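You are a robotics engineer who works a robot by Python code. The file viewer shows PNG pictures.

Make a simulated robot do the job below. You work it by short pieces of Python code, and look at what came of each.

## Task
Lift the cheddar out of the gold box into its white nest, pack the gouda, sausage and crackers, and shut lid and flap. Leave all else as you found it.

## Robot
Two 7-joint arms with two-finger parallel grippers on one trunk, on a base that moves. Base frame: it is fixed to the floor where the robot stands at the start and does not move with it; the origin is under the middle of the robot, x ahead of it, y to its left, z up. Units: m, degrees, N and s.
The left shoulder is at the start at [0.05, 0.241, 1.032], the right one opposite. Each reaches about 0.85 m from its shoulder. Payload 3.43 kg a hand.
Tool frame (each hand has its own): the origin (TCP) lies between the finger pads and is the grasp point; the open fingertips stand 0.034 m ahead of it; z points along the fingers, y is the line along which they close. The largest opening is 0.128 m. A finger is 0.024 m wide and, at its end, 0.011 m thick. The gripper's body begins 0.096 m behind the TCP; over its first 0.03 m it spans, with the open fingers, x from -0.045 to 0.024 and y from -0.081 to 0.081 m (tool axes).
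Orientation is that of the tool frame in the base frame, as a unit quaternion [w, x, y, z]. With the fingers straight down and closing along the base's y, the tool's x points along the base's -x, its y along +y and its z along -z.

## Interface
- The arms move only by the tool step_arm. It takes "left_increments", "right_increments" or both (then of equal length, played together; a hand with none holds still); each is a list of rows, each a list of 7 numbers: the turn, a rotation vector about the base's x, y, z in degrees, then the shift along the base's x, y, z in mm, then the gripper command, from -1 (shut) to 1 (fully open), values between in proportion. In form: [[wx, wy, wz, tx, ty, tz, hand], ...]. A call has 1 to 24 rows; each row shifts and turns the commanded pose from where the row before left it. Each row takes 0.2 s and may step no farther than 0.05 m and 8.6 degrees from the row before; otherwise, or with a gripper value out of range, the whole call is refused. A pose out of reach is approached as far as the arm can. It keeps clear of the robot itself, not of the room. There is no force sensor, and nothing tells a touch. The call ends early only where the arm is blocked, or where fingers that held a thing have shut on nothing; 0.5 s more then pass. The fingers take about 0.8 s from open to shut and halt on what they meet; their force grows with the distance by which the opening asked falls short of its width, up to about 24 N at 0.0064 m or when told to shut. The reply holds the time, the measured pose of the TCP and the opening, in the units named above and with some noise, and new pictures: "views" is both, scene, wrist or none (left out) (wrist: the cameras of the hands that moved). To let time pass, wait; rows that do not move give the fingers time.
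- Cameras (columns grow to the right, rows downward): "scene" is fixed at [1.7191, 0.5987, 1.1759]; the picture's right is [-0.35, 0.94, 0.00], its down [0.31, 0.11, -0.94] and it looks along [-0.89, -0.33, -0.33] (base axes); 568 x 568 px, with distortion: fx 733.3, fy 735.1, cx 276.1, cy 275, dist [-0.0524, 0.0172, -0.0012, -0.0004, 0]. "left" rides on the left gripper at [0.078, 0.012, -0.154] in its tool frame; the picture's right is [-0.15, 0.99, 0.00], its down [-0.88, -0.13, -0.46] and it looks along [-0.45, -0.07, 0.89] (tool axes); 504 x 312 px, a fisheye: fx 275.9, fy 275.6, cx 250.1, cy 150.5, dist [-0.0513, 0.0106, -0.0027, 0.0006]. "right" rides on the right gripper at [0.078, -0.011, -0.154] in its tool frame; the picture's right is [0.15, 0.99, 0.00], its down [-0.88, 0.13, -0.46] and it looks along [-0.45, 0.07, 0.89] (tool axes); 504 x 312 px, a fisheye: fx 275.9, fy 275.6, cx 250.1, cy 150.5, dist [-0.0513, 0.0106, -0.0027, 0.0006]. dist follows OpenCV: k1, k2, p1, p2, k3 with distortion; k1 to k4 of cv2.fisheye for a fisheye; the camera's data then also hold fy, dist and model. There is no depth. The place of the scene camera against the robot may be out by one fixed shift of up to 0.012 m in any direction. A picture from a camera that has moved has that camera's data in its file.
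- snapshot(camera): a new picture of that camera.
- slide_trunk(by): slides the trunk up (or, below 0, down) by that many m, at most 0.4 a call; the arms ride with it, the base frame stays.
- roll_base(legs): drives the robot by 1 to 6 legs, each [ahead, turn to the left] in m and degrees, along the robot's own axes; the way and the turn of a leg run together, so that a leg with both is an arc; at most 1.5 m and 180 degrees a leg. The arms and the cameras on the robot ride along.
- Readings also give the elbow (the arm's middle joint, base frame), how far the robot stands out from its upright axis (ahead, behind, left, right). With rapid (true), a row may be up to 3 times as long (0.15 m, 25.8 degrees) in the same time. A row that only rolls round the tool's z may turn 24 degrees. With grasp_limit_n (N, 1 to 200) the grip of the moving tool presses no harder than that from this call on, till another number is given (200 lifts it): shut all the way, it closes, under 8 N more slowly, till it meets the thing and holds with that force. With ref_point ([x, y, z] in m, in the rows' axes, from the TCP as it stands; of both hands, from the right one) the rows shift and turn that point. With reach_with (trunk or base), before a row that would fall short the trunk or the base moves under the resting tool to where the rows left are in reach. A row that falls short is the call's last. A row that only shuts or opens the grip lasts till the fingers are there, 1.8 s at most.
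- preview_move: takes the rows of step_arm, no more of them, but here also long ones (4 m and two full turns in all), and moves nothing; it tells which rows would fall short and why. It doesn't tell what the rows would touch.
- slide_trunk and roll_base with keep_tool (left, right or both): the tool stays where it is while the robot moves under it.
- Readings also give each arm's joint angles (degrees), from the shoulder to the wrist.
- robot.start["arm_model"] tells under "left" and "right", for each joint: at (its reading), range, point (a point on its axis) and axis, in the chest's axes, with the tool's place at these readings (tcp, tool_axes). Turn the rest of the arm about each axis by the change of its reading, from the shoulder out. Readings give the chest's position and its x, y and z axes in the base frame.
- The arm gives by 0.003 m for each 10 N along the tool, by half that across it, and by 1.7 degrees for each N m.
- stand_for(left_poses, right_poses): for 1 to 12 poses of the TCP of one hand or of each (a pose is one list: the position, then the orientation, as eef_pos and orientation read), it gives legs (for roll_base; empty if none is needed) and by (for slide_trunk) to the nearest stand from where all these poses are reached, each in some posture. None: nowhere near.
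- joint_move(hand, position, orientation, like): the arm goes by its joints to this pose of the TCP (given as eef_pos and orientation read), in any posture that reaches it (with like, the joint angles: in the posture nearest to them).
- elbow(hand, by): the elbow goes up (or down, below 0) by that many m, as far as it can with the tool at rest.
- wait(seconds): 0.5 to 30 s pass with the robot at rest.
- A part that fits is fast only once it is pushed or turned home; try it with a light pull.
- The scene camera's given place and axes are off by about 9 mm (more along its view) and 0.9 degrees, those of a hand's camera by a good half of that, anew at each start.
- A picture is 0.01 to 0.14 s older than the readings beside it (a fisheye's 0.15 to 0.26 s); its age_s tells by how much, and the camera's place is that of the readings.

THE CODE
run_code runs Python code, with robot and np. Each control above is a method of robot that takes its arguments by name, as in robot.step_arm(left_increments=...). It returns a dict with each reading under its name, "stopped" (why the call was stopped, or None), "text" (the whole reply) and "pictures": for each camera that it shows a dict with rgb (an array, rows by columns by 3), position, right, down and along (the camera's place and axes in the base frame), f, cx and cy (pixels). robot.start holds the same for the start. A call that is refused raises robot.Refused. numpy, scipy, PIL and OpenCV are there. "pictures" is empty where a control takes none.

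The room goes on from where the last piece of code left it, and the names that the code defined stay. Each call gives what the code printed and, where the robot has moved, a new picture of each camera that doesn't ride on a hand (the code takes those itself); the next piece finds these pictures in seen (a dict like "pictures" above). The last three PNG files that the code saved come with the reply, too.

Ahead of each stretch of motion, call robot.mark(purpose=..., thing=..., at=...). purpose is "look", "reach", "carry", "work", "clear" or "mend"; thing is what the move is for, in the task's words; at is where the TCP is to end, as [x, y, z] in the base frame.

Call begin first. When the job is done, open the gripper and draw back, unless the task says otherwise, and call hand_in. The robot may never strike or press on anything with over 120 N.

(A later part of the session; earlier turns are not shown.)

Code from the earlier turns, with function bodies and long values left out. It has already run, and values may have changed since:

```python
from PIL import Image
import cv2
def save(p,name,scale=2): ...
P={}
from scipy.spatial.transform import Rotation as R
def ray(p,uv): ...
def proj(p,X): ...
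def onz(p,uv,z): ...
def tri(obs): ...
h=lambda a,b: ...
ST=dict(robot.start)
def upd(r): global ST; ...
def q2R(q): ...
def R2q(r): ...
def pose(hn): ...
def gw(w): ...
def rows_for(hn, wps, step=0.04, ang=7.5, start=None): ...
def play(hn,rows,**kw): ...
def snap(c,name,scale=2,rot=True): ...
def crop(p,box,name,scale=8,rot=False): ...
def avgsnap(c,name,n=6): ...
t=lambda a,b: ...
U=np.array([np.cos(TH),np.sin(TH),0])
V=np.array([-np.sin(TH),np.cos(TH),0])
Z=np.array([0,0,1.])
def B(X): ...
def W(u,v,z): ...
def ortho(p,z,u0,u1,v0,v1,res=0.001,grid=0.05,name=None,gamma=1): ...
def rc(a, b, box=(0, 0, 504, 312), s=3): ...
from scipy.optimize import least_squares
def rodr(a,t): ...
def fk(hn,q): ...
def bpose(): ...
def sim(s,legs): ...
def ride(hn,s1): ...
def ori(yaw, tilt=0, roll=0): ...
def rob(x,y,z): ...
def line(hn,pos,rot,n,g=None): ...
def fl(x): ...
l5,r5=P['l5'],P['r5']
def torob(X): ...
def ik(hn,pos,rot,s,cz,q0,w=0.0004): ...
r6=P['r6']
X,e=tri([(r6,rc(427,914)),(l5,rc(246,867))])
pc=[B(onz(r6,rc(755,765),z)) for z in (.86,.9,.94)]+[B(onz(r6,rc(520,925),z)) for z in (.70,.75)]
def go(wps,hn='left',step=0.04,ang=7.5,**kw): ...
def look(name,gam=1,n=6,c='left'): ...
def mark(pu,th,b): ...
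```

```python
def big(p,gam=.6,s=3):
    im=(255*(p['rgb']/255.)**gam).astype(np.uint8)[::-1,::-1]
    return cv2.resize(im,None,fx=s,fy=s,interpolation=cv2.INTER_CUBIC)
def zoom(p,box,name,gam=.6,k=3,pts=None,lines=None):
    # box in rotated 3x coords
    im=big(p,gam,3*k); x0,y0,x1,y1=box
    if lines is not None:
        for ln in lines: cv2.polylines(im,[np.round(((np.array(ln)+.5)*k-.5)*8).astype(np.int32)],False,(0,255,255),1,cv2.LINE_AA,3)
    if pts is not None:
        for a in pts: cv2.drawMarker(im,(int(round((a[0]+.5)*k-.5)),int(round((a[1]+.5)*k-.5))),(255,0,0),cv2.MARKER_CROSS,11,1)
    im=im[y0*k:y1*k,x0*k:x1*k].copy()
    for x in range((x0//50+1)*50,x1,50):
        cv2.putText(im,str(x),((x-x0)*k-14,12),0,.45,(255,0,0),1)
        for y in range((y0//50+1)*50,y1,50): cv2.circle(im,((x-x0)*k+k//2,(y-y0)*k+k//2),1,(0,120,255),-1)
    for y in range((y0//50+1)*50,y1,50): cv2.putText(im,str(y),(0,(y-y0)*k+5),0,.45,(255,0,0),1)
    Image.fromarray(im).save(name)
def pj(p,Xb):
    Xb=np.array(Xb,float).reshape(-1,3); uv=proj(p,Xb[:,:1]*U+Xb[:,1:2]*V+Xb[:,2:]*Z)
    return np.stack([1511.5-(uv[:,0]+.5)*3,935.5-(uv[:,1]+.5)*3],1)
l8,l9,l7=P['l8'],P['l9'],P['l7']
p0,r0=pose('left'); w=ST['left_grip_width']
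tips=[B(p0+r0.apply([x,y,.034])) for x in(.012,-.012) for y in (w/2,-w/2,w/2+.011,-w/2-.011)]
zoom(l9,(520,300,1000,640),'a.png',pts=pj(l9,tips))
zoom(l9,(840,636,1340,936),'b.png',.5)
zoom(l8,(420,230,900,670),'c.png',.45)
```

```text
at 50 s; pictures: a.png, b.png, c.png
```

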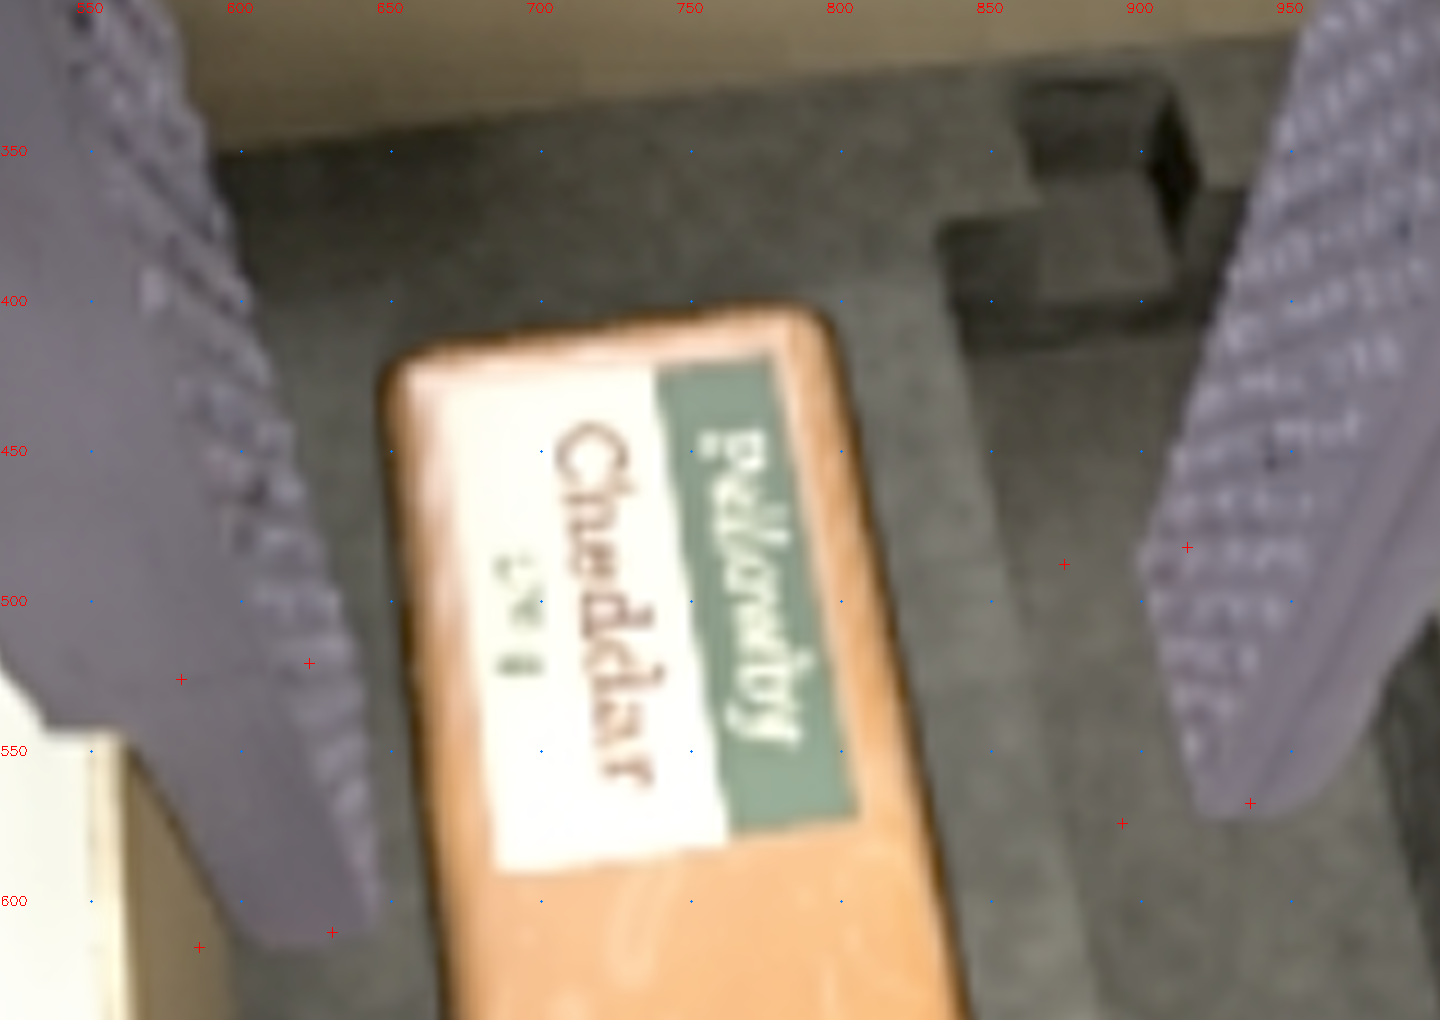

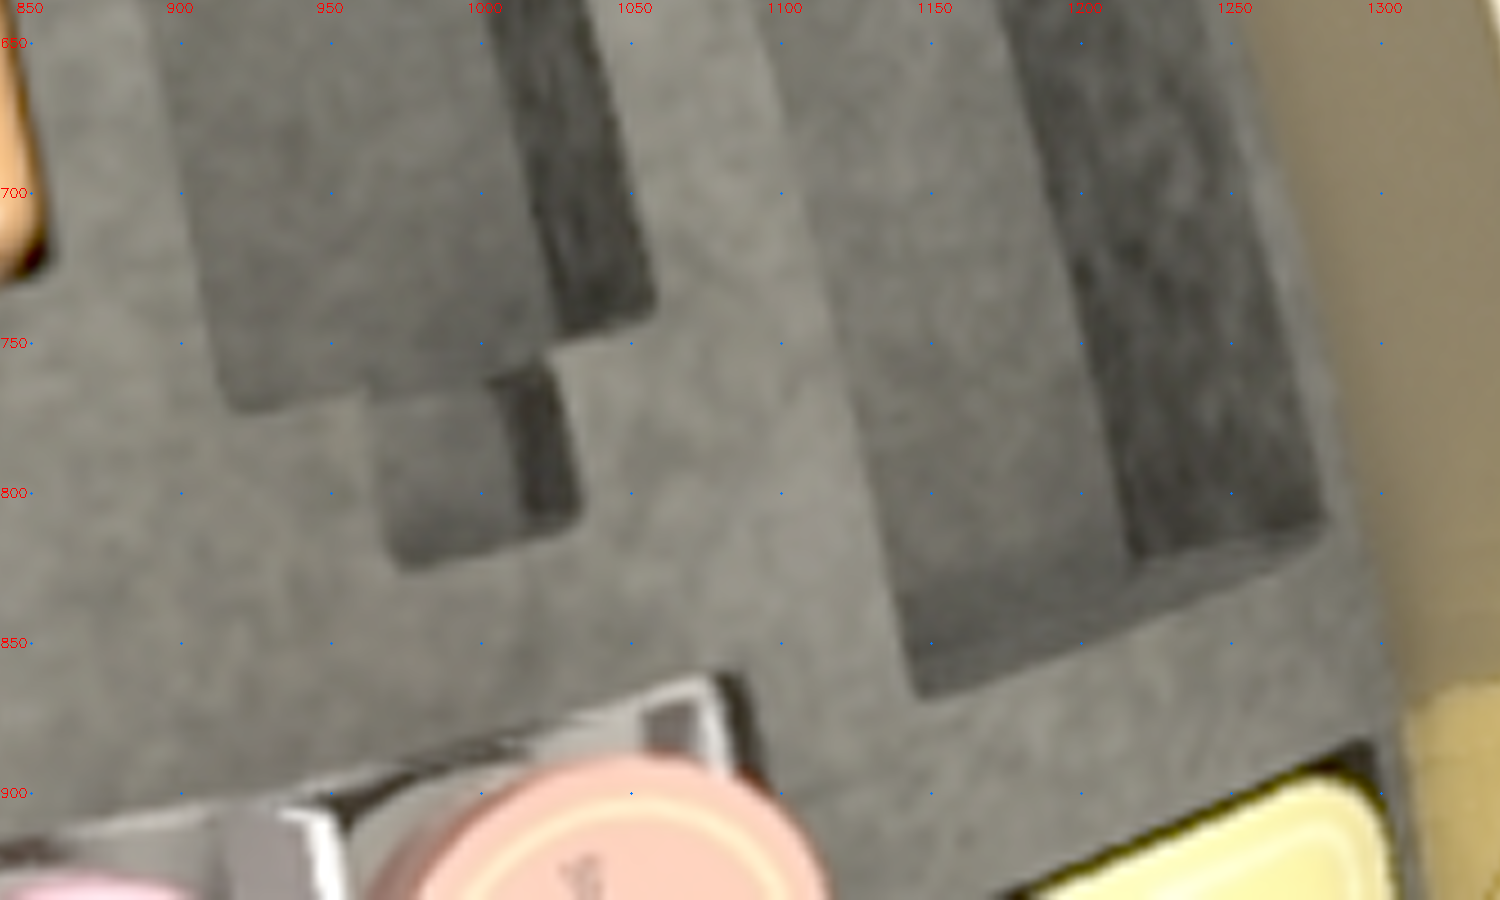

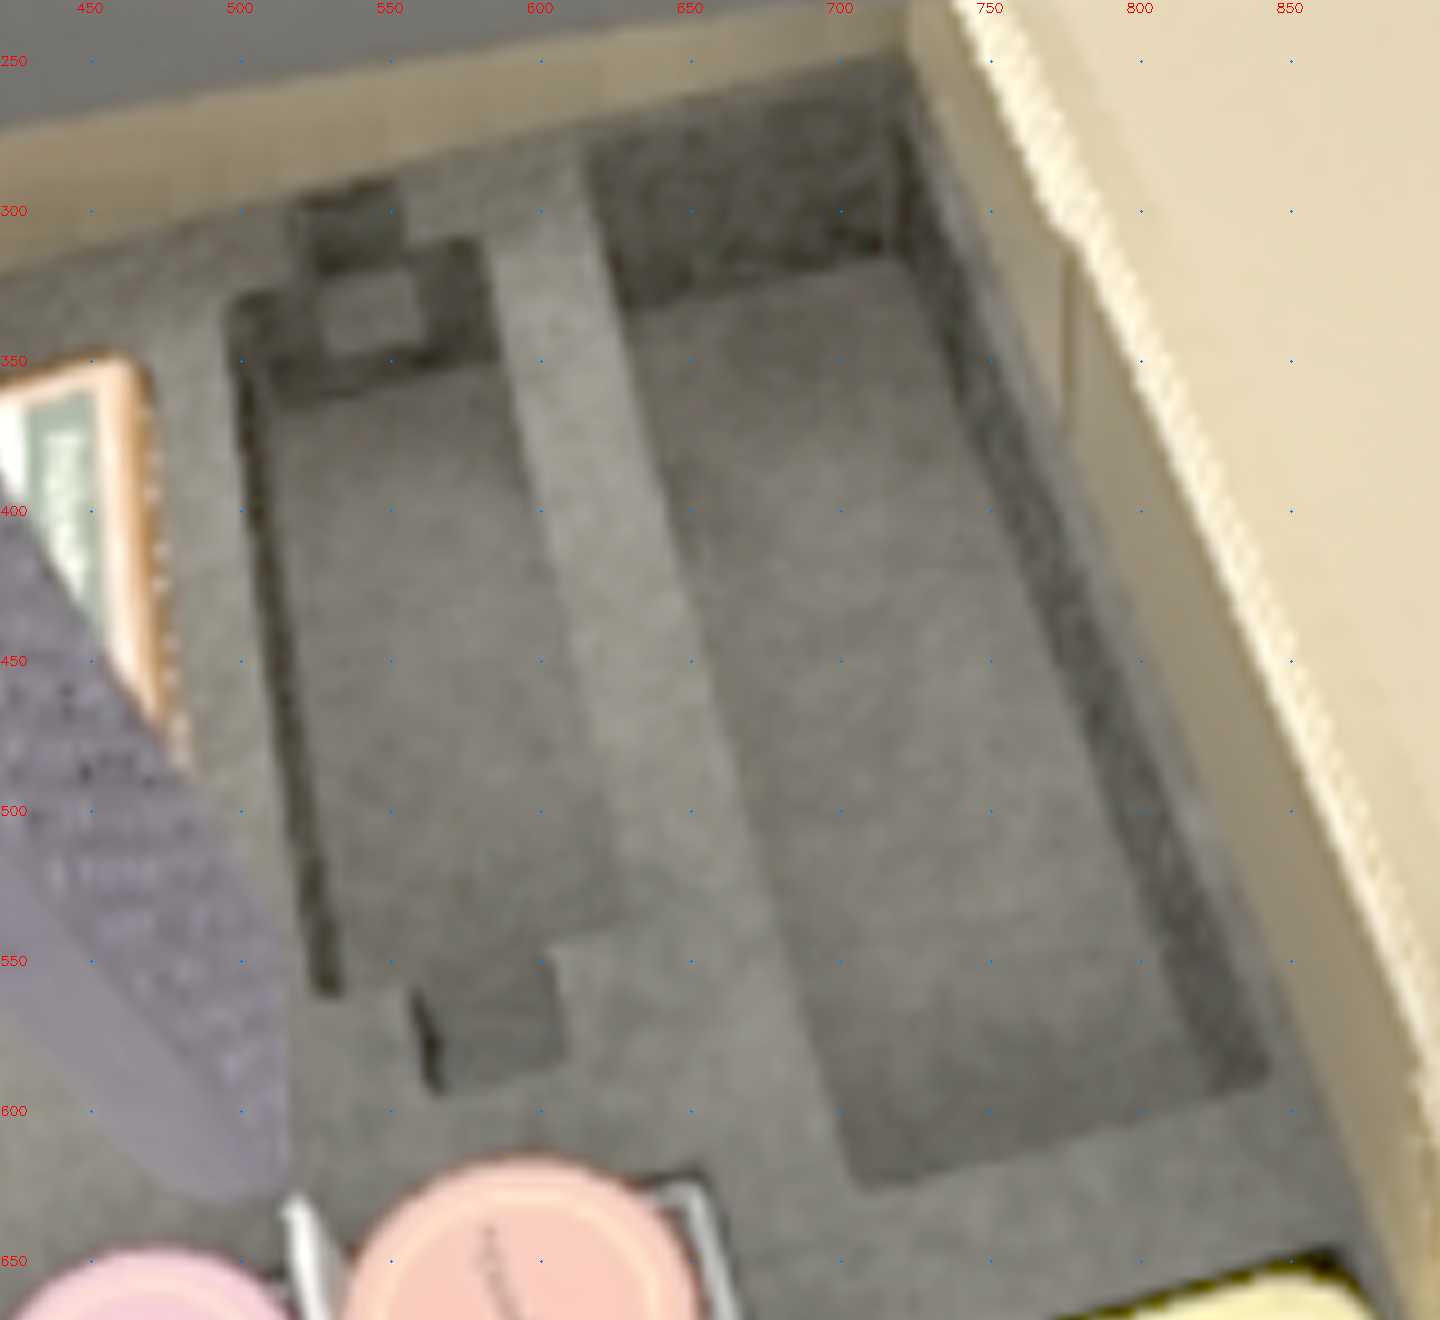

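```python
def blob(p,a,r=4):
    x,y=rc(*a); xi,yi=int(round(x)),int(round(y)); g=p['rgb'][yi-r:yi+r+1,xi-r:xi+r+1].astype(float).mean(2)
    wv=np.clip(np.median(g)-g-6,0,None); yy,xx=np.mgrid[-r:r+1,-r:r+1]
    x=xi+(wv*xx).sum()/wv.sum(); y=yi+(wv*yy).sum()/wv.sum(); return (1511.5-(x+.5)*3,935.5-(y+.5)*3)
OBS={
'l8':dict(s_fl=(494,331),n_fl=(517,296),n_fr=(552,288),s_nl=(526,565),n_nli=(556,558),n_nl=(564,595),n_nr=(611,582),n_nri=(603,546),s_nr=(630,537),c_nl=(707,628),c_nr=(845,590),tin=(866,645),jar=(657,618),lab_r=(451,358),lab_l=(427,364),flap_f=(1073,247),fold_f=(1032,253),flap_n=(1337,683),hinge_n=(1001,851)),
'l9':dict(s_fl=(831,375),n_fl=(858,329),n_fr=(909,323),s_nl=(916,775),n_nli=(960,766),n_nl=(971,828),n_nr=(1035,811),n_nri=(1022,752),s_nr=(1059,741),c_nl=(1145,870),c_nr=(1284,813),tin=(1297,881),jar=(1086,858),lab_r=(777,417),lab_l=(738,422),flap_f=(1401,342),fold_f=(1369,343)),
'l7':dict(flap_f=(298,728),flap_n=(685,903),fold_f=(270,762)),
'l5':dict(flap_f=(1031,304),hinge_n=(918,452)),'l4':dict(flap_f=(708,772),flap_n=(921,913)),'l2':dict(flap_f=(755,818),flap_n=(650,686))}
for k,d in {'l8':dict(h1=(1290,345),h3=(1372,325),h2=(1374,471),h4=(1448,437)),'l7':dict(h1=(489,651),h3=(558,551),h2=(614,696),h4=(678,584)),'l5':dict(h2=(1228,418),h4=(1303,410)),'l4':dict(h1=(859,765),h2=(931,803),h3=(925,724),h4=(996,756)),'l2':dict(h1=(603,798),h2=(578,750),h3=(510,824),h4=(494,773))}.items():
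    for n,a in d.items(): OBS[k][n]=blob(P[k],a)
# camera in tool frame (nominal)
pc=np.array([.078,.012,-.154]); ax=np.array([r0.inv().apply(l9[k]) for k in ['right','down','along']]); pc=r0.inv().apply(l9['position']-p0); print(pc,ax)
TC=dict(l9); TC.update(position=pc,right=ax[0],down=ax[1],along=ax[2])
FT=[(.0646,-1,-1,(899,484)),(.0646,1,-1,(921,573)),(.0646,1,1,(648,611)),(.1283,-1,-1,(1016,474)),(.1283,1,-1,(1041,552)),(.1283,1,1,(517,625)),(.1283,-1,1,(515,540))]
def corr(p,c,off=None):
    M=np.array([p['right'],p['down'],p['along']]).T; q=dict(p); M2=M@R.from_rotvec(c[:3]).as_matrix(); pos=p['position']+M@c[3:6]
    if off is not None: pos=pos+off[:3]; M2=R.from_rotvec(off[3:]).as_matrix()@M2
    q.update(position=pos,right=M2[:,0],down=M2[:,1],along=M2[:,2]); return q
LOOSE={'l2':.01,'l4':.003,'l5':.003}
PLANE=[['s_fl','n_fl','n_fr','s_nl','n_nli','n_nl','n_nr','n_nri','s_nr','c_nl','c_nr','tin','jar'],['h1','h2','h3','h4']]
def BA(verbose=True):
    vs=list(OBS); names=sorted({n for v in vs for n in OBS[v] if sum(n in OBS[x] for x in vs)>1})
    X0=np.array([tri([(P[v],rc(*OBS[v][n])) for v in vs if n in OBS[v]])[0] for n in names]); nv=len(vs)
    def f(x,rep=False):
        c=x[:6]; ft=x[6:9]; off=x[9:9+6*nv].reshape(nv,6); X=x[9+6*nv:].reshape(-1,3); r=[c[:3]/.009,c[3:]/.004,ft/np.array([.001,.001,.001])]
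        for i,v in enumerate(vs):
            q=corr(P[v],c,off[i]); ns=[n for n in OBS[v] if n in names]
            e=proj(q,X[[names.index(n) for n in ns]])-np.array([rc(*OBS[v][n]) for n in ns]); r.append(e.ravel()/.35)
            sg=LOOSE.get(v,.0007); r.append(off[i]/np.array([sg,sg,.0007,.001,.001,max(.001,sg)]))
            if rep: print(v,'rms',np.sqrt((e**2).mean()).round(2),'worst',ns[np.abs(e).max(1).argmax()],np.abs(e).max().round(1),'off',(off[i,:3]*1000).round(1),np.degrees(off[i,3:]).round(2))
        q=corr(TC,c); e=proj(q,[[sx*(.012+ft[0]),sy*(w/2+ft[1]),.034+ft[2]] for w,sx,sy,_ in FT])-np.array([rc(*a[3]) for a in FT]); r.append(e.ravel()/.6)
        if rep: print('tips',e.round(1).tolist())
        for pl in PLANE:
            z=X[[names.index(n) for n in pl if n in names],2]; r.append((z-z.mean())/.0003)
        return np.concatenate(r)
    s=least_squares(f,np.r_[np.zeros(9+6*nv),X0.ravel()],x_scale=.001,loss='soft_l1',f_scale=2); x=s.x
    sd=np.sqrt(np.diag(np.linalg.inv(s.jac.T@s.jac)))
    X={n:B(a) for n,a in zip(names,x[9+6*nv:].reshape(-1,3))}
    f(x,True); print('cam rot',np.degrees(x[:3]),'+-',np.degrees(sd[:3]),'shift',x[3:6]*1000,'+-',sd[3:6]*1000,'ft',x[6:9]*1000)
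    if verbose:
        for i,n in enumerate(names): print(n,X[n],(sd[9+6*nv+3*i:][:3]*1000).round(1))
    return x[:6],X,{v:corr(P[v],x[:6],x[9+6*i:15+6*i]) for i,v in enumerate(vs)}
CAL,X,C=BA()
```

```text
[ 0.0776  0.0104 -0.1538] [[-0.1447  0.9895 -0.0005]
 [-0.8804 -0.129  -0.4563]
 [-0.4515 -0.0656  0.8899]]
l8 rms 0.27 worst n_fl 0.8 off [-0.1 -1.6 -0.2] [-0.02 -0.02  0.14]
l9 rms 0.2 worst jar 0.5 off [ 0.4  0.7 -0.3] [-0.02 -0.02 -0.06]
l7 rms 0.3 worst flap_f 0.8 off [-0.2  0.4  0.6] [ 0.02  0.05 -0.06]
l5 rms 0.16 worst flap_f 0.3 off [-1.6 -1.1  0.4] [ 0.02  0.05 -0.05]
l4 rms 0.15 worst flap_n 0.4 off [0.3 2.5 0.1] [0.02 0.01 0.04]
l2 rms 0.51 worst flap_f 1.3 off [-15.7  -9.5  -0.6] [-0.02  0.07  0.45]
tips [[-0.4, -1.4], [0.3, 0.0], [0.0, 0.2], [-0.2, 0.5], [0.2, -0.4], [-0.1, -0.0], [0.1, 0.8]]
cam rot [ 0.1301 -0.0528 -0.1473] +- [0.1344 0.1369 0.0985] shift [5.6191 0.1278 5.4384] +- [0.5167 0.6015 1.6714] ft [-0.5228  0.3013 -0.0833]
c_nl [ 1.422  -0.2567  0.9168] [1.  0.8 2.2]
c_nr [ 1.4213 -0.1964  0.9168] [1.  1.  2.2]
flap_f [1.1971 0.0665 0.8574] [2.1 1.6 2.5]
flap_n [1.5477 0.0686 0.8592] [1.3 1.4 2.7]
fold_f [1.1981 0.028  0.8604] [2.2 1.7 2.6]
h1 [1.3201 0.2025 0.8568] [2.1 1.8 2.6]
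h2 [1.436  0.2018 0.8569] [1.8 1.7 2.6]
h3 [1.3213 0.3182 0.8568] [2.4 2.1 2.6]
h4 [1.4371 0.3177 0.8569] [2.1 2.1 2.6]
hinge_n [ 1.5479 -0.1879  0.9626] [1.  0.9 2.5]
jar [ 1.4118 -0.2763  0.9167] [1.  0.9 2.2]
lab_l [ 1.2461 -0.3637  0.9261] [1.8 1.1 2.8]
lab_r [ 1.2457 -0.3501  0.9253] [1.8 1.  2.8]
n_fl [ 1.2052 -0.3118  0.9169] [1.8 1.  2.2]
n_fr [ 1.2049 -0.2912  0.9169] [1.8 1.  2.2]
n_nl [ 1.3919 -0.3123  0.9169] [1.  0.8 2.2]
n_nli [ 1.372  -0.3122  0.9168] [1.  0.8 2.2]
n_nr [ 1.3914 -0.2909  0.9169] [1.  0.8 2.2]
n_nri [ 1.372  -0.291   0.9167] [1.1 0.8 2.2]
s_fl [ 1.2256 -0.3267  0.9168] [1.6 1.  2.2]
s_nl [ 1.3719 -0.3264  0.9168] [1.  0.8 2.2]
s_nr [ 1.3712 -0.2781  0.9169] [1.1 0.8 2.2]
tin [ 1.4478 -0.1962  0.9169] [1.  1.  2.2]
at 50 s; pictures: none, as the robot has not moved
```

```python
def oz(p,a,z): return B(onz(p,rc(*a),z))
c9,c8=C['l9'],C['l8']
for n,pts,z in [('ched left',[(648,440),(657,530),(668,630),(680,725)],.922),('ched right',[(801,425),(820,520),(843,635),(854,700)],.922),('far',[(680,413),(760,402)],.923),('near nest',[(684,753),(858,727)],.917),('wall base left',[(598,620),(631,930)],.917),('wall base far',[(600,350),(950,313)],.917),('wall base right',[(1253,640),(1307,870)],.917),('rim left in',[(560,560),(584,930)],.961),('rim right in',[(1268,445),(1378,830)],.961),('crk left',[(1089,640),(1145,870),(1043,480)],.917),('crk right',[(1243,640),(1284,813),(1170,440)],.917)]:
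    print(n,[oz(c9,a,z)[:2] for a in pts])
print('c far',oz(c8,(613,280),.917),oz(c8,(716,254),.917),oz(c8,(722,246),.917))
X1,e=tri([(c8,rc(717,316)),(C['l5'],rc(975,378,(190,140,320,240),11))]);print('crk floor',B(X1),e)
def onv(p,a,v):
    o,d=ray(p,rc(*a)); return B(o+d*(v-o@V)/(d@V))
def onu(p,a,u):
    o,d=ray(p,rc(*a)); return B(o+d*(u-o@U)/(d@U))
print('crk floor',onv(c9,(1216,823),-.1964),onv(c9,(1172,640),-.1964),'saus floor',onv(c9,(1003,640),-.278),onu(c9,(860,417),1.2256),onu(c8,(540,363),1.2256),'notch',onu(c9,(885,356),1.205))
ortho(c9,.917,1.17,1.47,-.45,-.15,.0003,.02,'a.png',.5)
c5=C['l5']
ortho(c5,.871,1.55,1.79,-.24,.16,.0003,.02,'b.png',1.5)
zoom(P['l5'],(880,480,1330,800),'c.png',1.2)
```

```text
ched left [array([ 1.2462, -0.3952]), array([ 1.2804, -0.3952]), array([ 1.3149, -0.3953]), array([ 1.3455, -0.3952])]
ched right [array([ 1.2481, -0.342 ]), array([ 1.2846, -0.3419]), array([ 1.3244, -0.3416]), array([ 1.3455, -0.342 ])]
far [array([ 1.2376, -0.3831]), array([ 1.2373, -0.3548])]
near nest [array([ 1.3536, -0.3954]), array([ 1.3534, -0.3415])]
wall base left [array([ 1.3071, -0.4179]), array([ 1.4076, -0.4189])]
wall base far [array([ 1.2008, -0.4109]), array([ 1.2022, -0.2733])]
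wall base right [array([ 1.3553, -0.1912]), array([ 1.4456, -0.1903])]
rim left in [array([ 1.3031, -0.4203]), array([ 1.4038, -0.4236])]
rim right in [array([ 1.2987, -0.1887]), array([ 1.4351, -0.1902])]
crk left [array([ 1.3402, -0.2587]), array([ 1.4219, -0.2569]), array([ 1.2795, -0.2586])]
crk right [array([ 1.3542, -0.1958]), array([ 1.421 , -0.1962]), array([ 1.2707, -0.1983])]
c far [ 1.2098 -0.2569  0.917 ] [ 1.2072 -0.197   0.917 ] [ 1.2015 -0.192   0.917 ]
crk floor [ 1.208  -0.1958  0.8662] [np.float64(1.7), np.float64(1.0)]
crk floor [ 1.4195 -0.1964  0.8673] [ 1.3385 -0.1964  0.8669] saus floor [ 1.3269 -0.278   0.8854] [ 1.2256 -0.3119  0.8836] [ 1.2256 -0.3082  0.8818] notch [ 1.205  -0.2982  0.8953]
at 50 s; pictures: a.png, b.png, c.png
```

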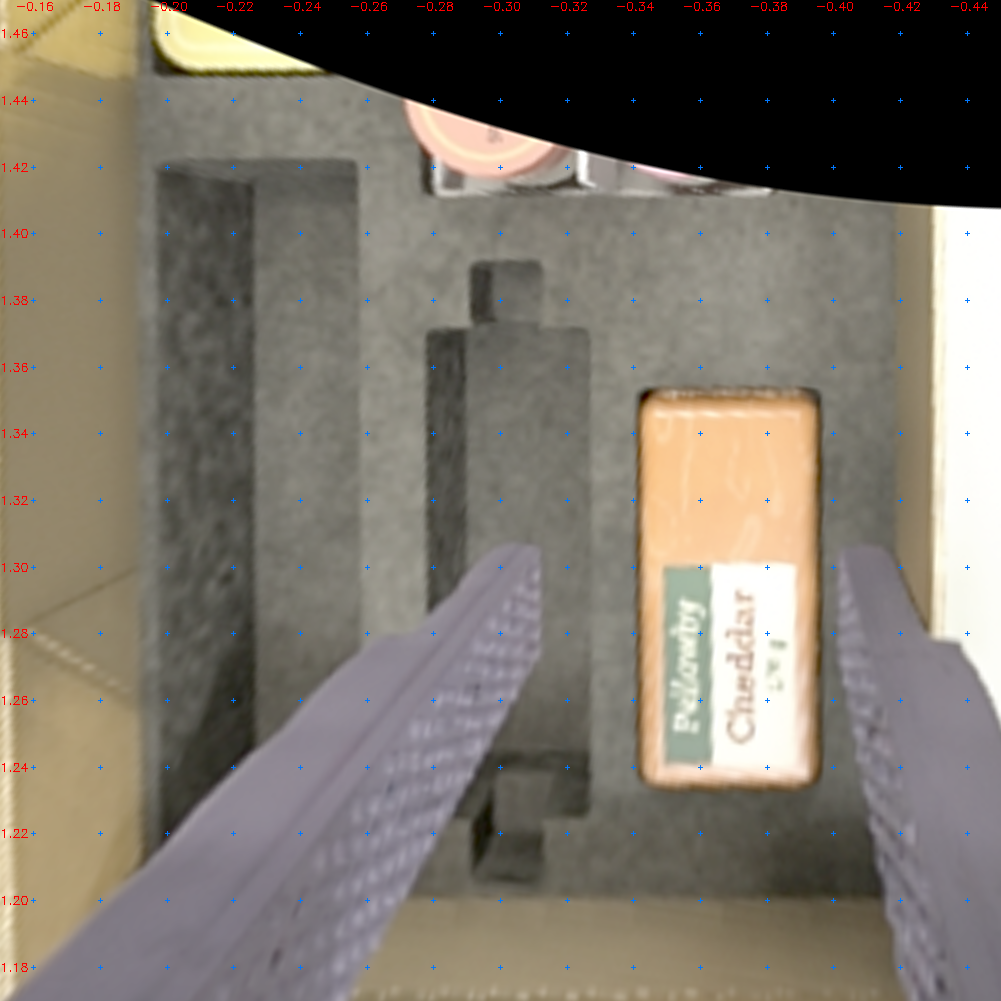

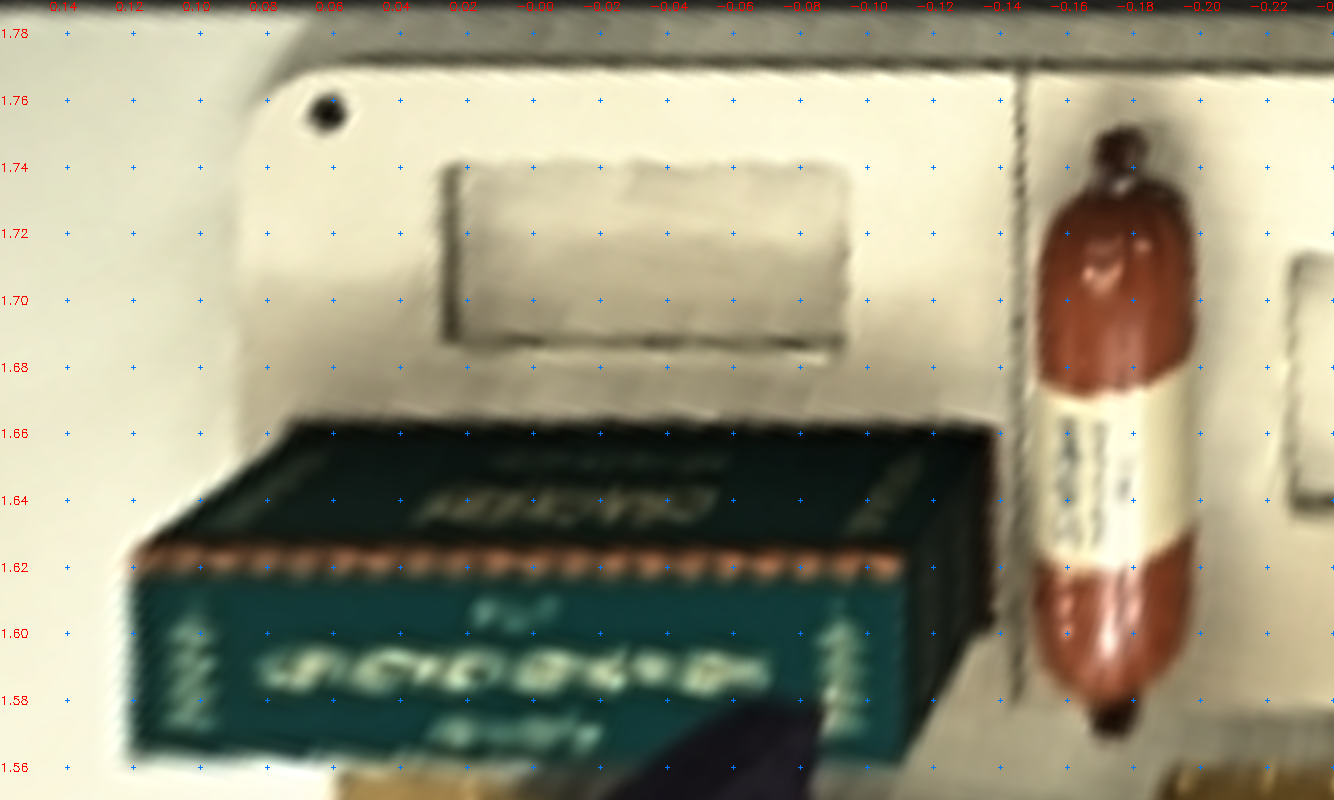

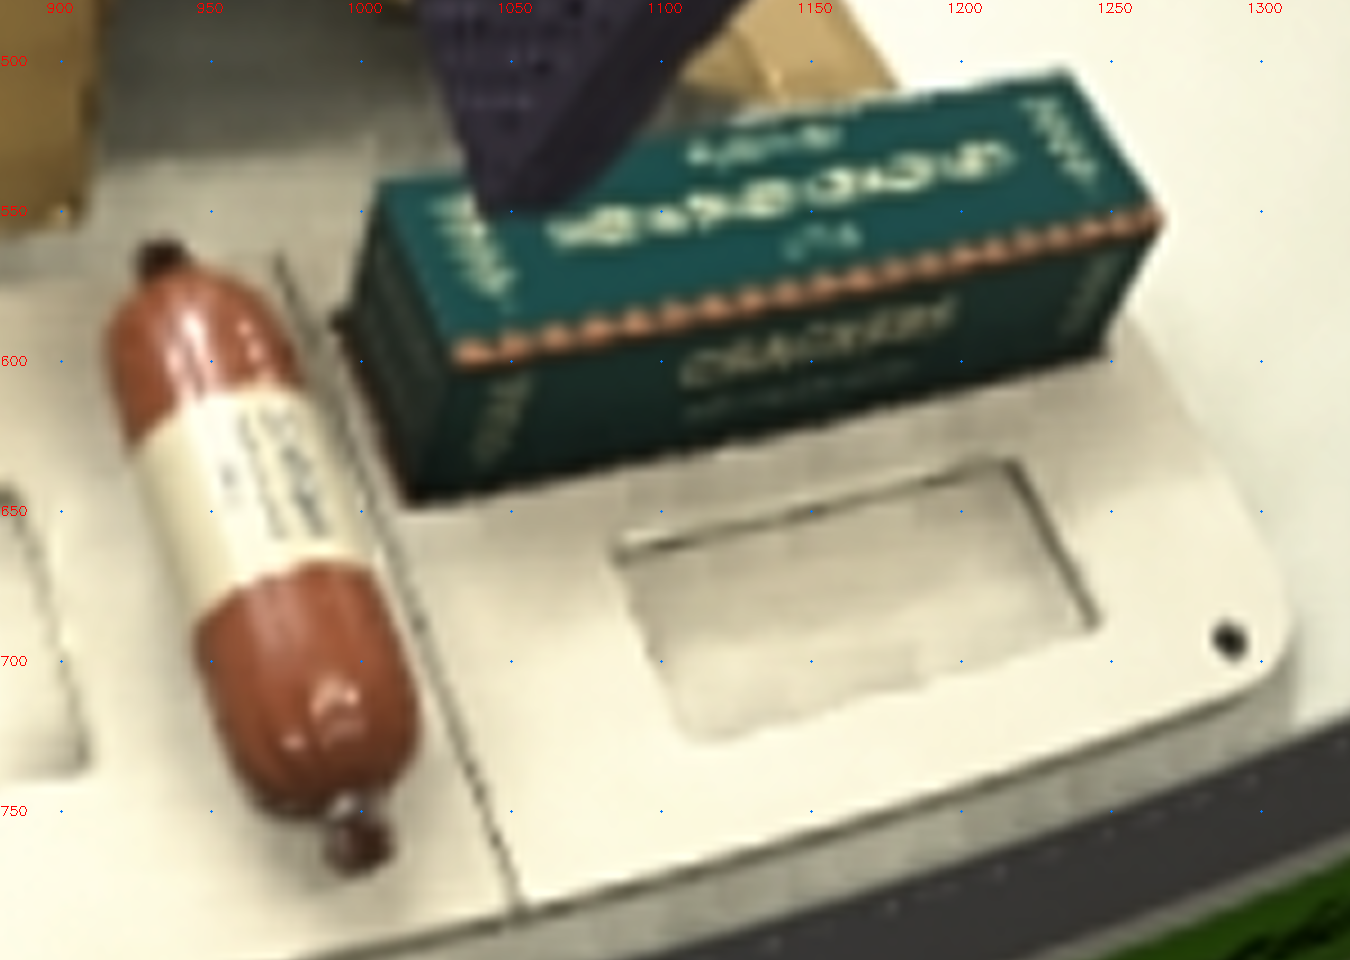

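```python
TCc=corr(TC,CAL)
def tl_on(a,axis,val,p=None):
    o,d=ray(TCc,rc(*a)); return o+d*(val-o[axis])/d[axis]
for a in [(648,611),(606,614),(560,545),(535,543),(470,440),(440,370),(402,300)]: print(a,tl_on(a,0,.0115)*1000,tl_on(a,0,.014)*1000)
go([((1.295,-.3686,.995),ori(180,0),None),((1.295,-.3686,.958),None,None,.02)])
p=look('l10',.6); c10=corr(p,CAL)
ortho(c10,.922,1.2,1.42,-.45,-.2,.00025,.02,'a.png',.5);
print(pose('left')[1].apply([0,0,1]))
```

```text
(648, 611) [11.5    32.6276 34.2517] [14.     31.9482 26.9501]
(606, 614) [11.5    42.4394 32.8531] [14.     41.3692 25.6071]
(560, 545) [11.5    43.9781 -9.4093] [ 14.      42.8466 -14.9718]
(535, 543) [ 11.5     48.3051 -11.6687] [ 14.      47.0012 -17.1412]
(470, 440) [ 11.5     48.8139 -50.0585] [ 14.      47.4897 -54.0018]
(440, 370) [ 11.5     47.5467 -67.7113] [ 14.      46.273  -70.9514]
(402, 300) [ 11.5     47.6721 -82.0737] [ 14.      46.3934 -84.7417]
left [1.3466, -0.0209, 0.9583] [0.001, 0.991, 0.134, -0.002] w 0.0646 j [64.2, 111.3, -89.9, 54.0, 111.9, -76.4, 30.1] t 51.2
  bench [ 1.2953 -0.3687  0.9583] elbow [ 1.5616 -0.4971  1.2577] chest 1.2151
[-0.0037 -0.0025 -1.    ]
at 51 s; pictures: scene, l10.png, a.png
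```

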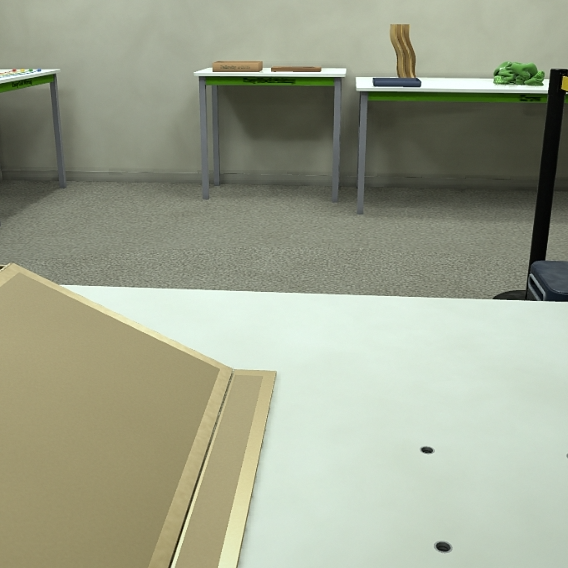

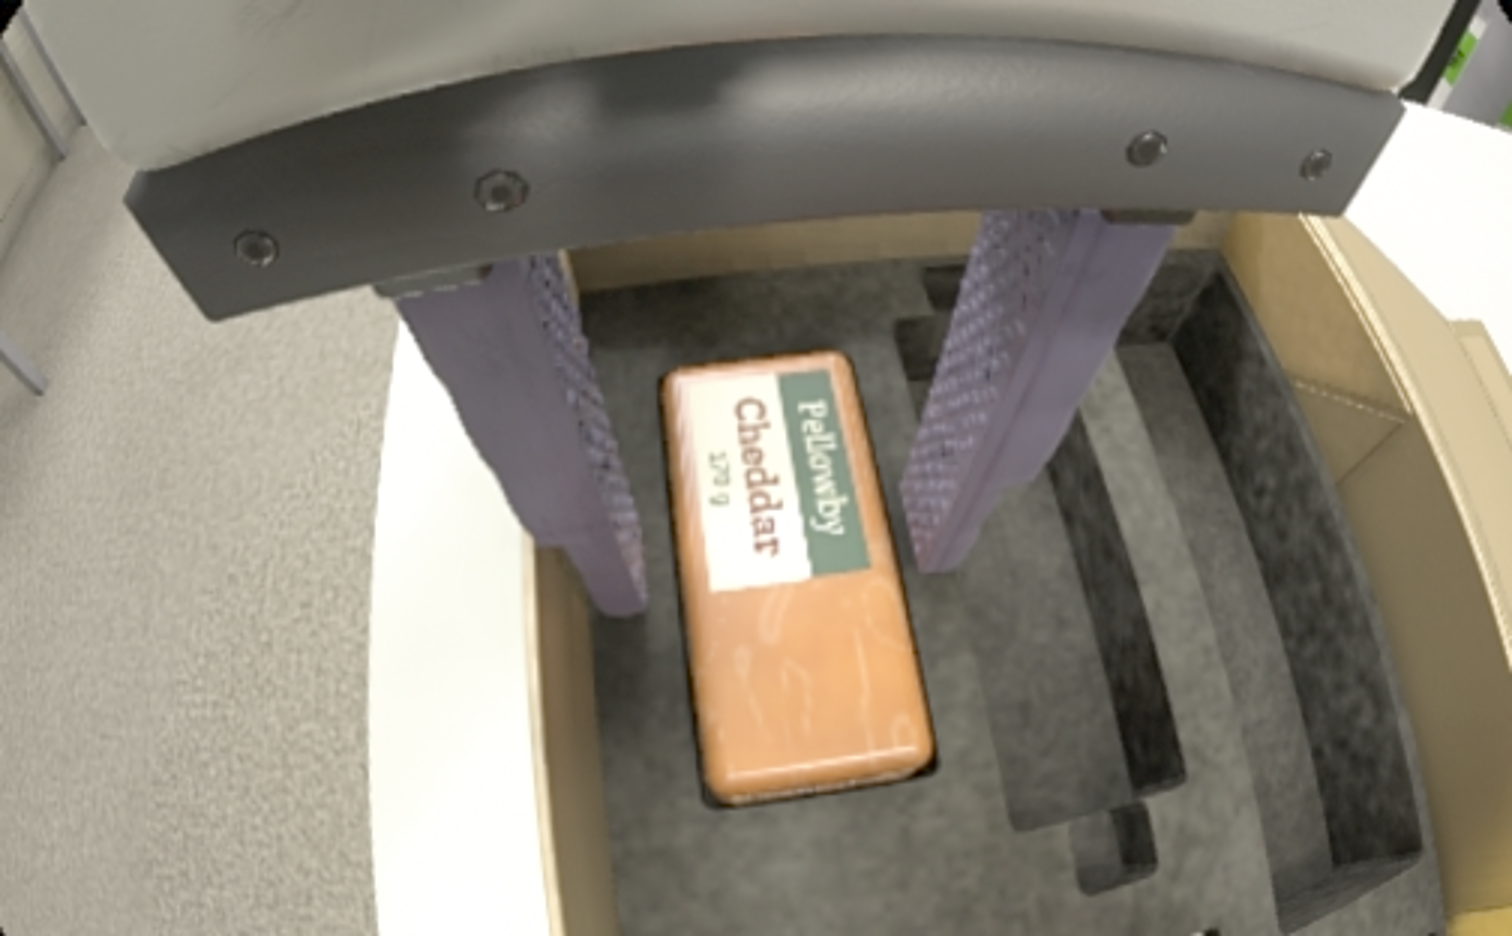

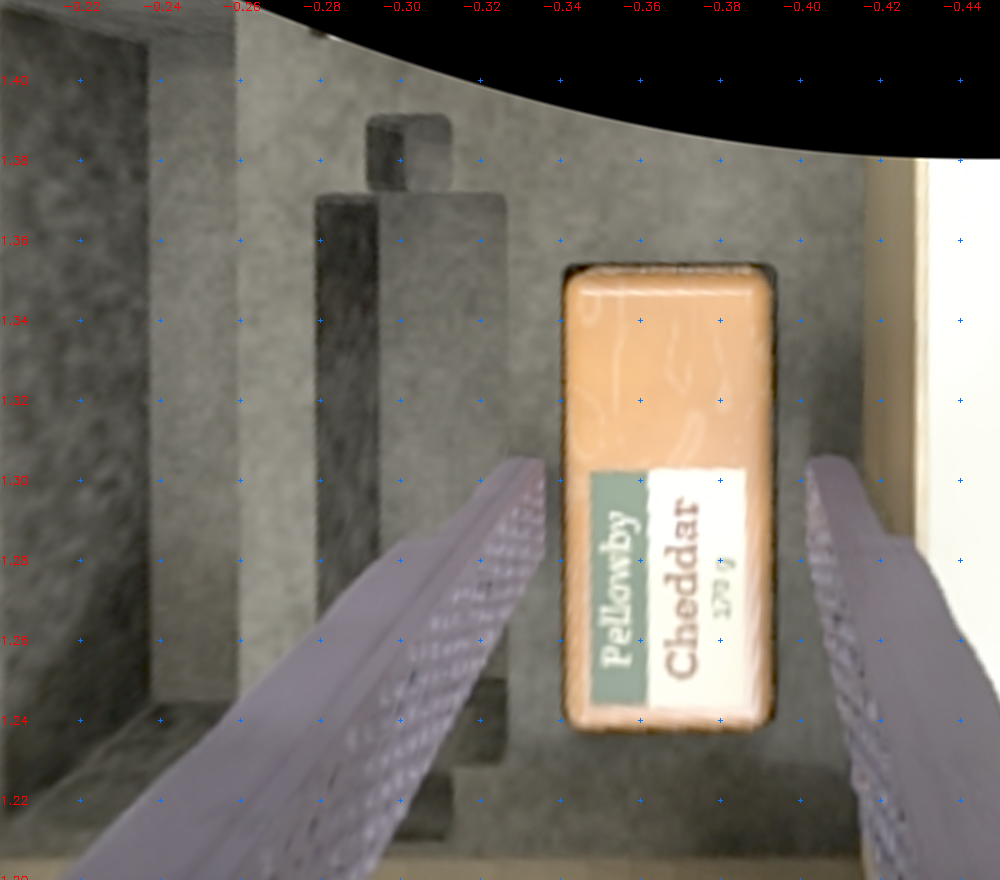

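```python
OBS['l10']=dict(s_fl=(891,318),n_fl=(919,268),s_nl=(1012,833),n_nl=(1081,899),n_nr=(1161,874),n_nri=(1145,798),s_nr=(1189,783),c_nr=(1424,858),lab_r=(831,368),lab_l=(777,374),lab_nr=(871,569),lab_nl=(812,578),lab_w=(710,591))
OBS['l9'].update(lab_nr=(806,572),lab_nl=(763,580),lab_w=(685,591))
CAL,X,C=BA(False)
print({k:X[k] for k in ['s_nl','lab_nr','lab_nl','lab_w','lab_r']})
ZF=X['s_nl'][2]
go([((1.295,-.3675,ZF+.034-.0003),ori(180,0),None,.004)])
r=play('left',[[0,0,0,0,0,0,-1]]); print(B(ST['left_eef_pos']))
p=look('l11',.6)
```

```text
l8 rms 0.32 worst n_fl 1.1 off [-0.2 -1.3 -0.1] [-0.02 -0.02  0.11]
l9 rms 0.23 worst c_nr 0.7 off [ 0.5  1.7 -0.1] [-0.   -0.03 -0.07]
l7 rms 0.31 worst flap_f 0.8 off [-0.1  0.3  0.6] [ 0.01  0.05 -0.06]
l5 rms 0.17 worst hinge_n 0.3 off [-1.9 -1.1  0.4] [ 0.02  0.05 -0.05]
l4 rms 0.14 worst flap_n 0.4 off [0.2 2.6 0.1] [0.02 0.01 0.04]
l2 rms 0.51 worst flap_f 1.3 off [-14.3  -9.5  -0.6] [-0.02  0.08  0.48]
l10 rms 0.25 worst s_fl 0.5 off [ 0.1 -0.5 -0.3] [-0.02  0.    0.01]
tips [[-0.4, -1.4], [0.2, 0.1], [0.0, 0.1], [-0.2, 0.5], [0.2, -0.4], [-0.1, -0.1], [0.1, 0.8]]
cam rot [ 0.0866 -0.083  -0.1267] +- [0.1259 0.1245 0.0929] shift [ 5.7223 -0.0108  5.3556] +- [0.4763 0.5835 1.6499] ft [-0.519   0.3198 -0.0937]
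{'s_nl': array([ 1.3719, -0.3258,  0.9179]), 'lab_nr': array([ 1.3042, -0.349 ,  0.927 ]), 'lab_nl': array([ 1.3023, -0.3624,  0.9209]), 'lab_w': array([ 1.3103, -0.3866,  0.9431]), 'lab_r': array([ 1.2479, -0.3488,  0.9283])}
left [1.3464, -0.0217, 0.9543] [0.0, 0.992, 0.13, -0.002] w 0.064 j [64.6, 111.1, -90.9, 53.9, 112.2, -75.7, 29.6] t 51.8
  bench [ 1.2949 -0.3694  0.9543] elbow [ 1.5574 -0.4969  1.2544] chest 1.2166
left [1.3466, -0.0217, 0.9545] [0.0, 0.991, 0.131, -0.002] w 0.0507 j [64.5, 111.1, -90.8, 54.0, 112.2, -75.7, 29.7] t 52.9
[ 1.2951 -0.3695  0.9545]
at 53 s; pictures: scene, l11.png
```

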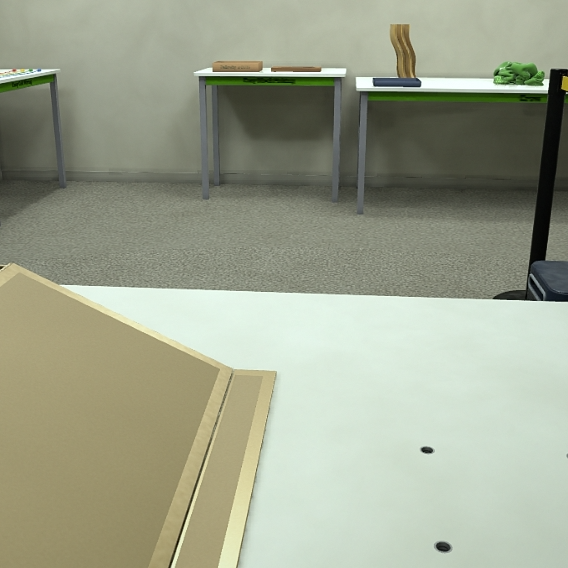

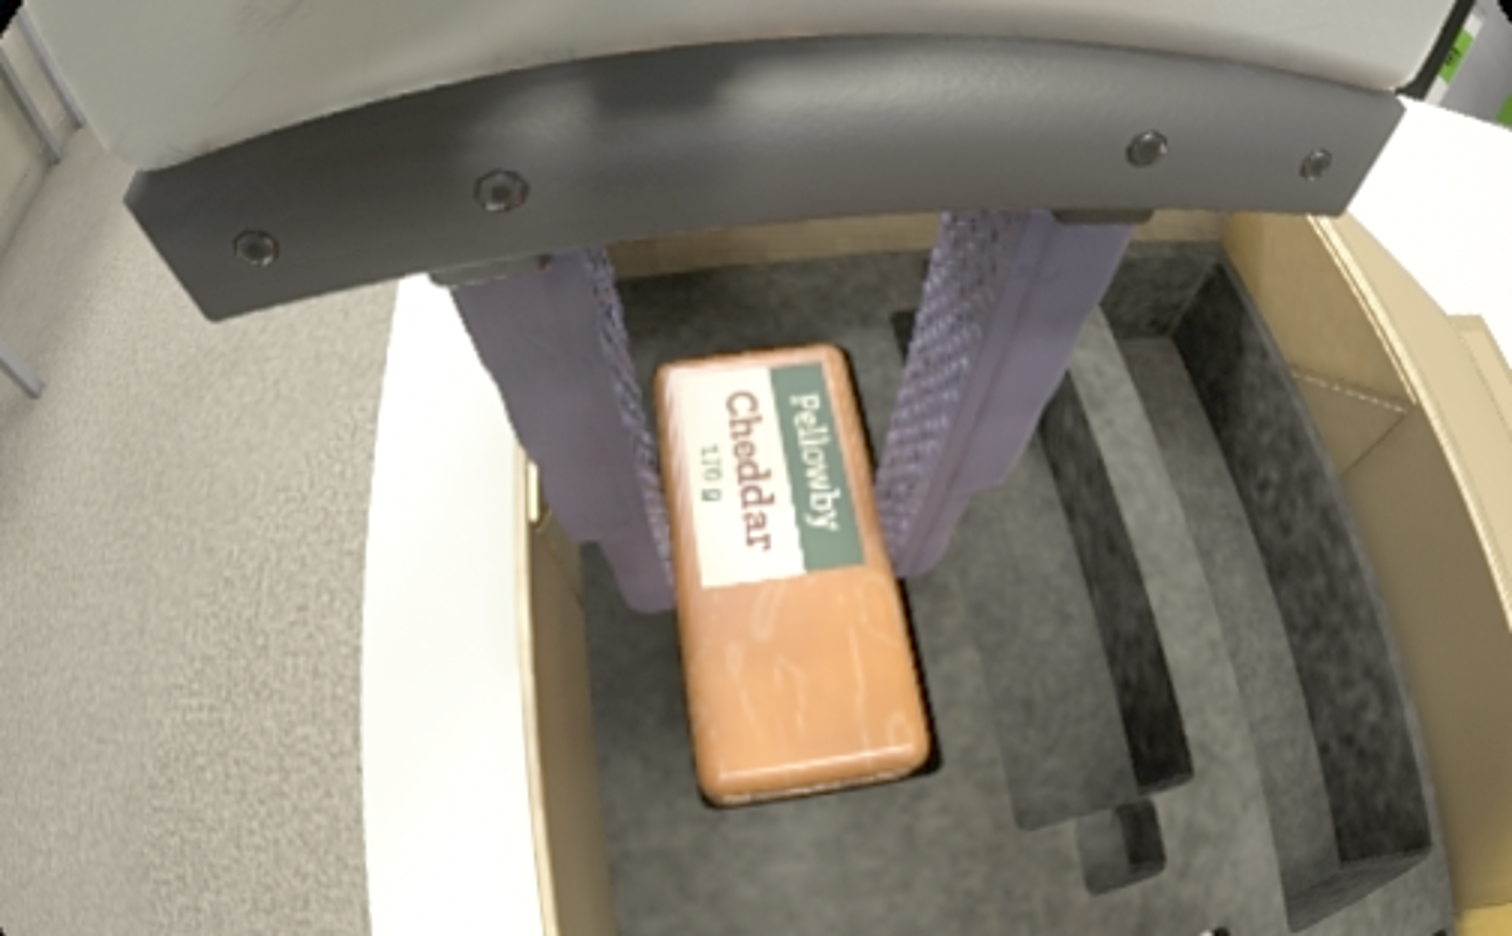

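```python
mark('carry','cheddar',(1.713,-.033,.915))
b0=B(ST['left_eef_pos'])
d=V*1.0
rows=[[0,0,0,d[0],d[1],5,-1],[0,0,0,0,0,8,-1],[0,0,0,0,0,12,-1],[0,0,0,0,0,20,-1],[0,0,0,0,0,25,-1],[0,0,0,0,0,20,-1]]
play('left',[fl(x) for x in rows]); print(B(ST['left_eef_pos'])-b0,ST['chest position'])
p=look('l12',.6)
```

```text
left [1.348, -0.0188, 1.0417] [0.001, 0.992, 0.13, -0.002] w 0.0507 j [58.2, 114.5, -72.0, 53.7, 106.6, -88.3, 30.7] t 54.5
[0.0021 0.0024 0.0872] [2.1445, 0.0994, 1.2153]
at 55 s; pictures: scene, l12.png
```

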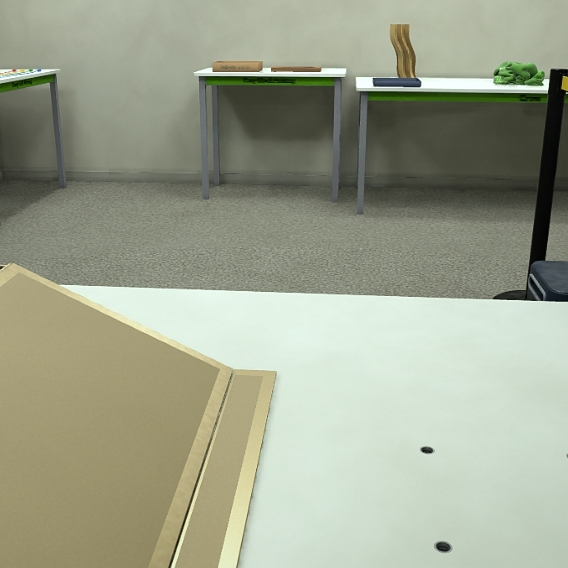

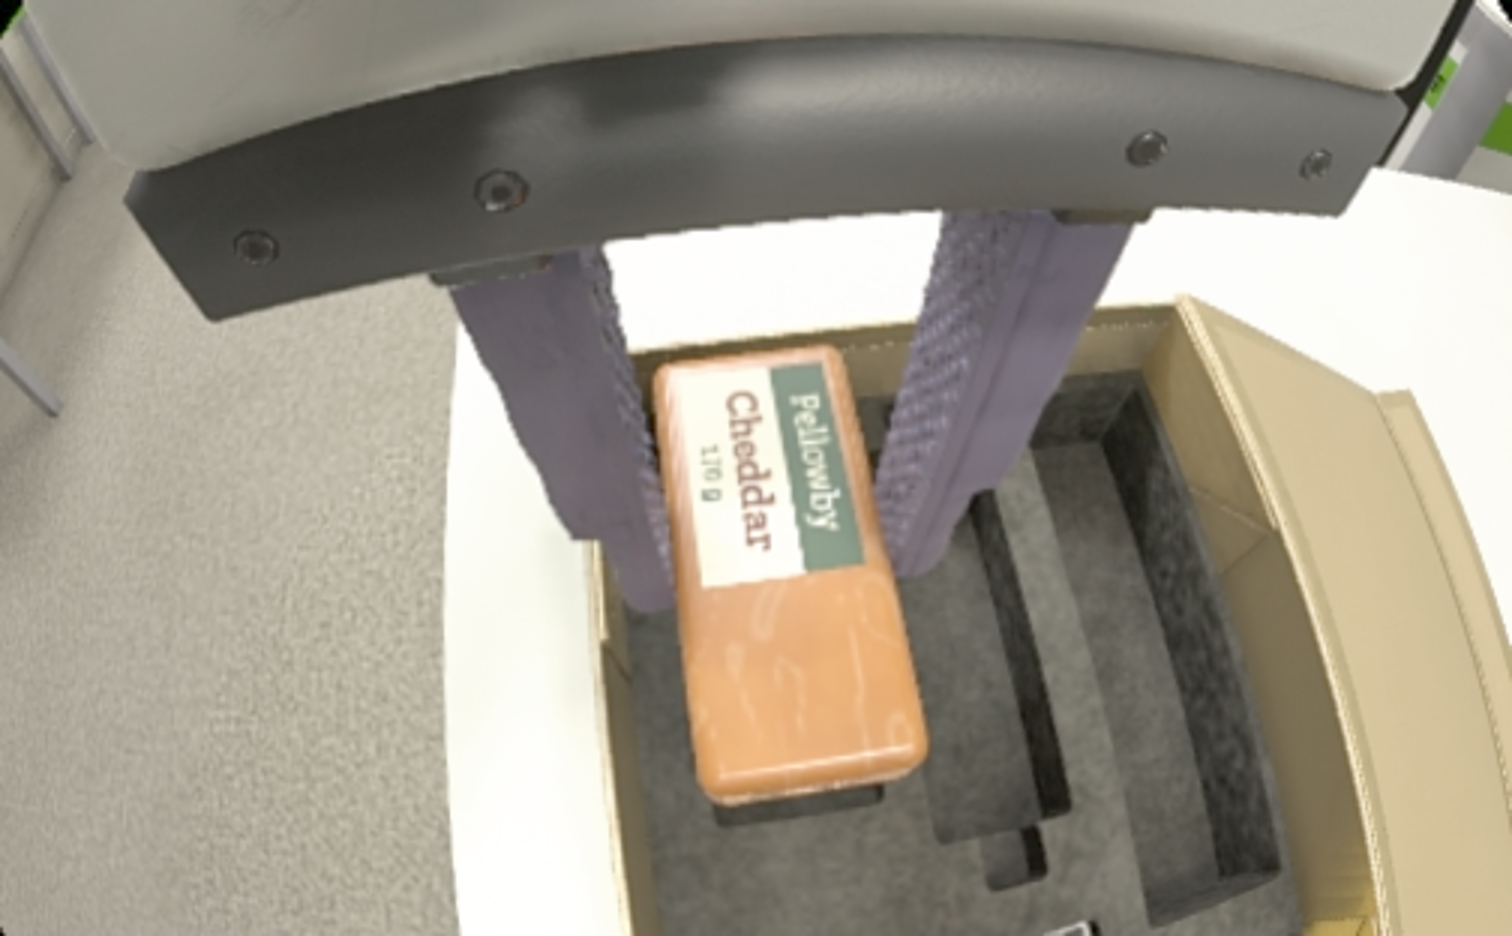

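```python
go([((1.50,-.19,1.045),ori(135,0),None),((1.635,-.045,1.02),ori(97,0),None)],step=.035)
p=look('l13',1.3)
```

```text
left [1.5905, 0.3808, 1.0199] [-0.001, 0.83, -0.557, -0.001] w 0.0507 j [58.8, 74.9, -45.4, 98.0, 84.1, -105.1, 26.1] t 57.9
  bench [ 1.6349 -0.0438  1.0199] elbow [ 1.5603 -0.3206  1.1794] chest 1.2153
at 58 s; pictures: scene, l13.png
```

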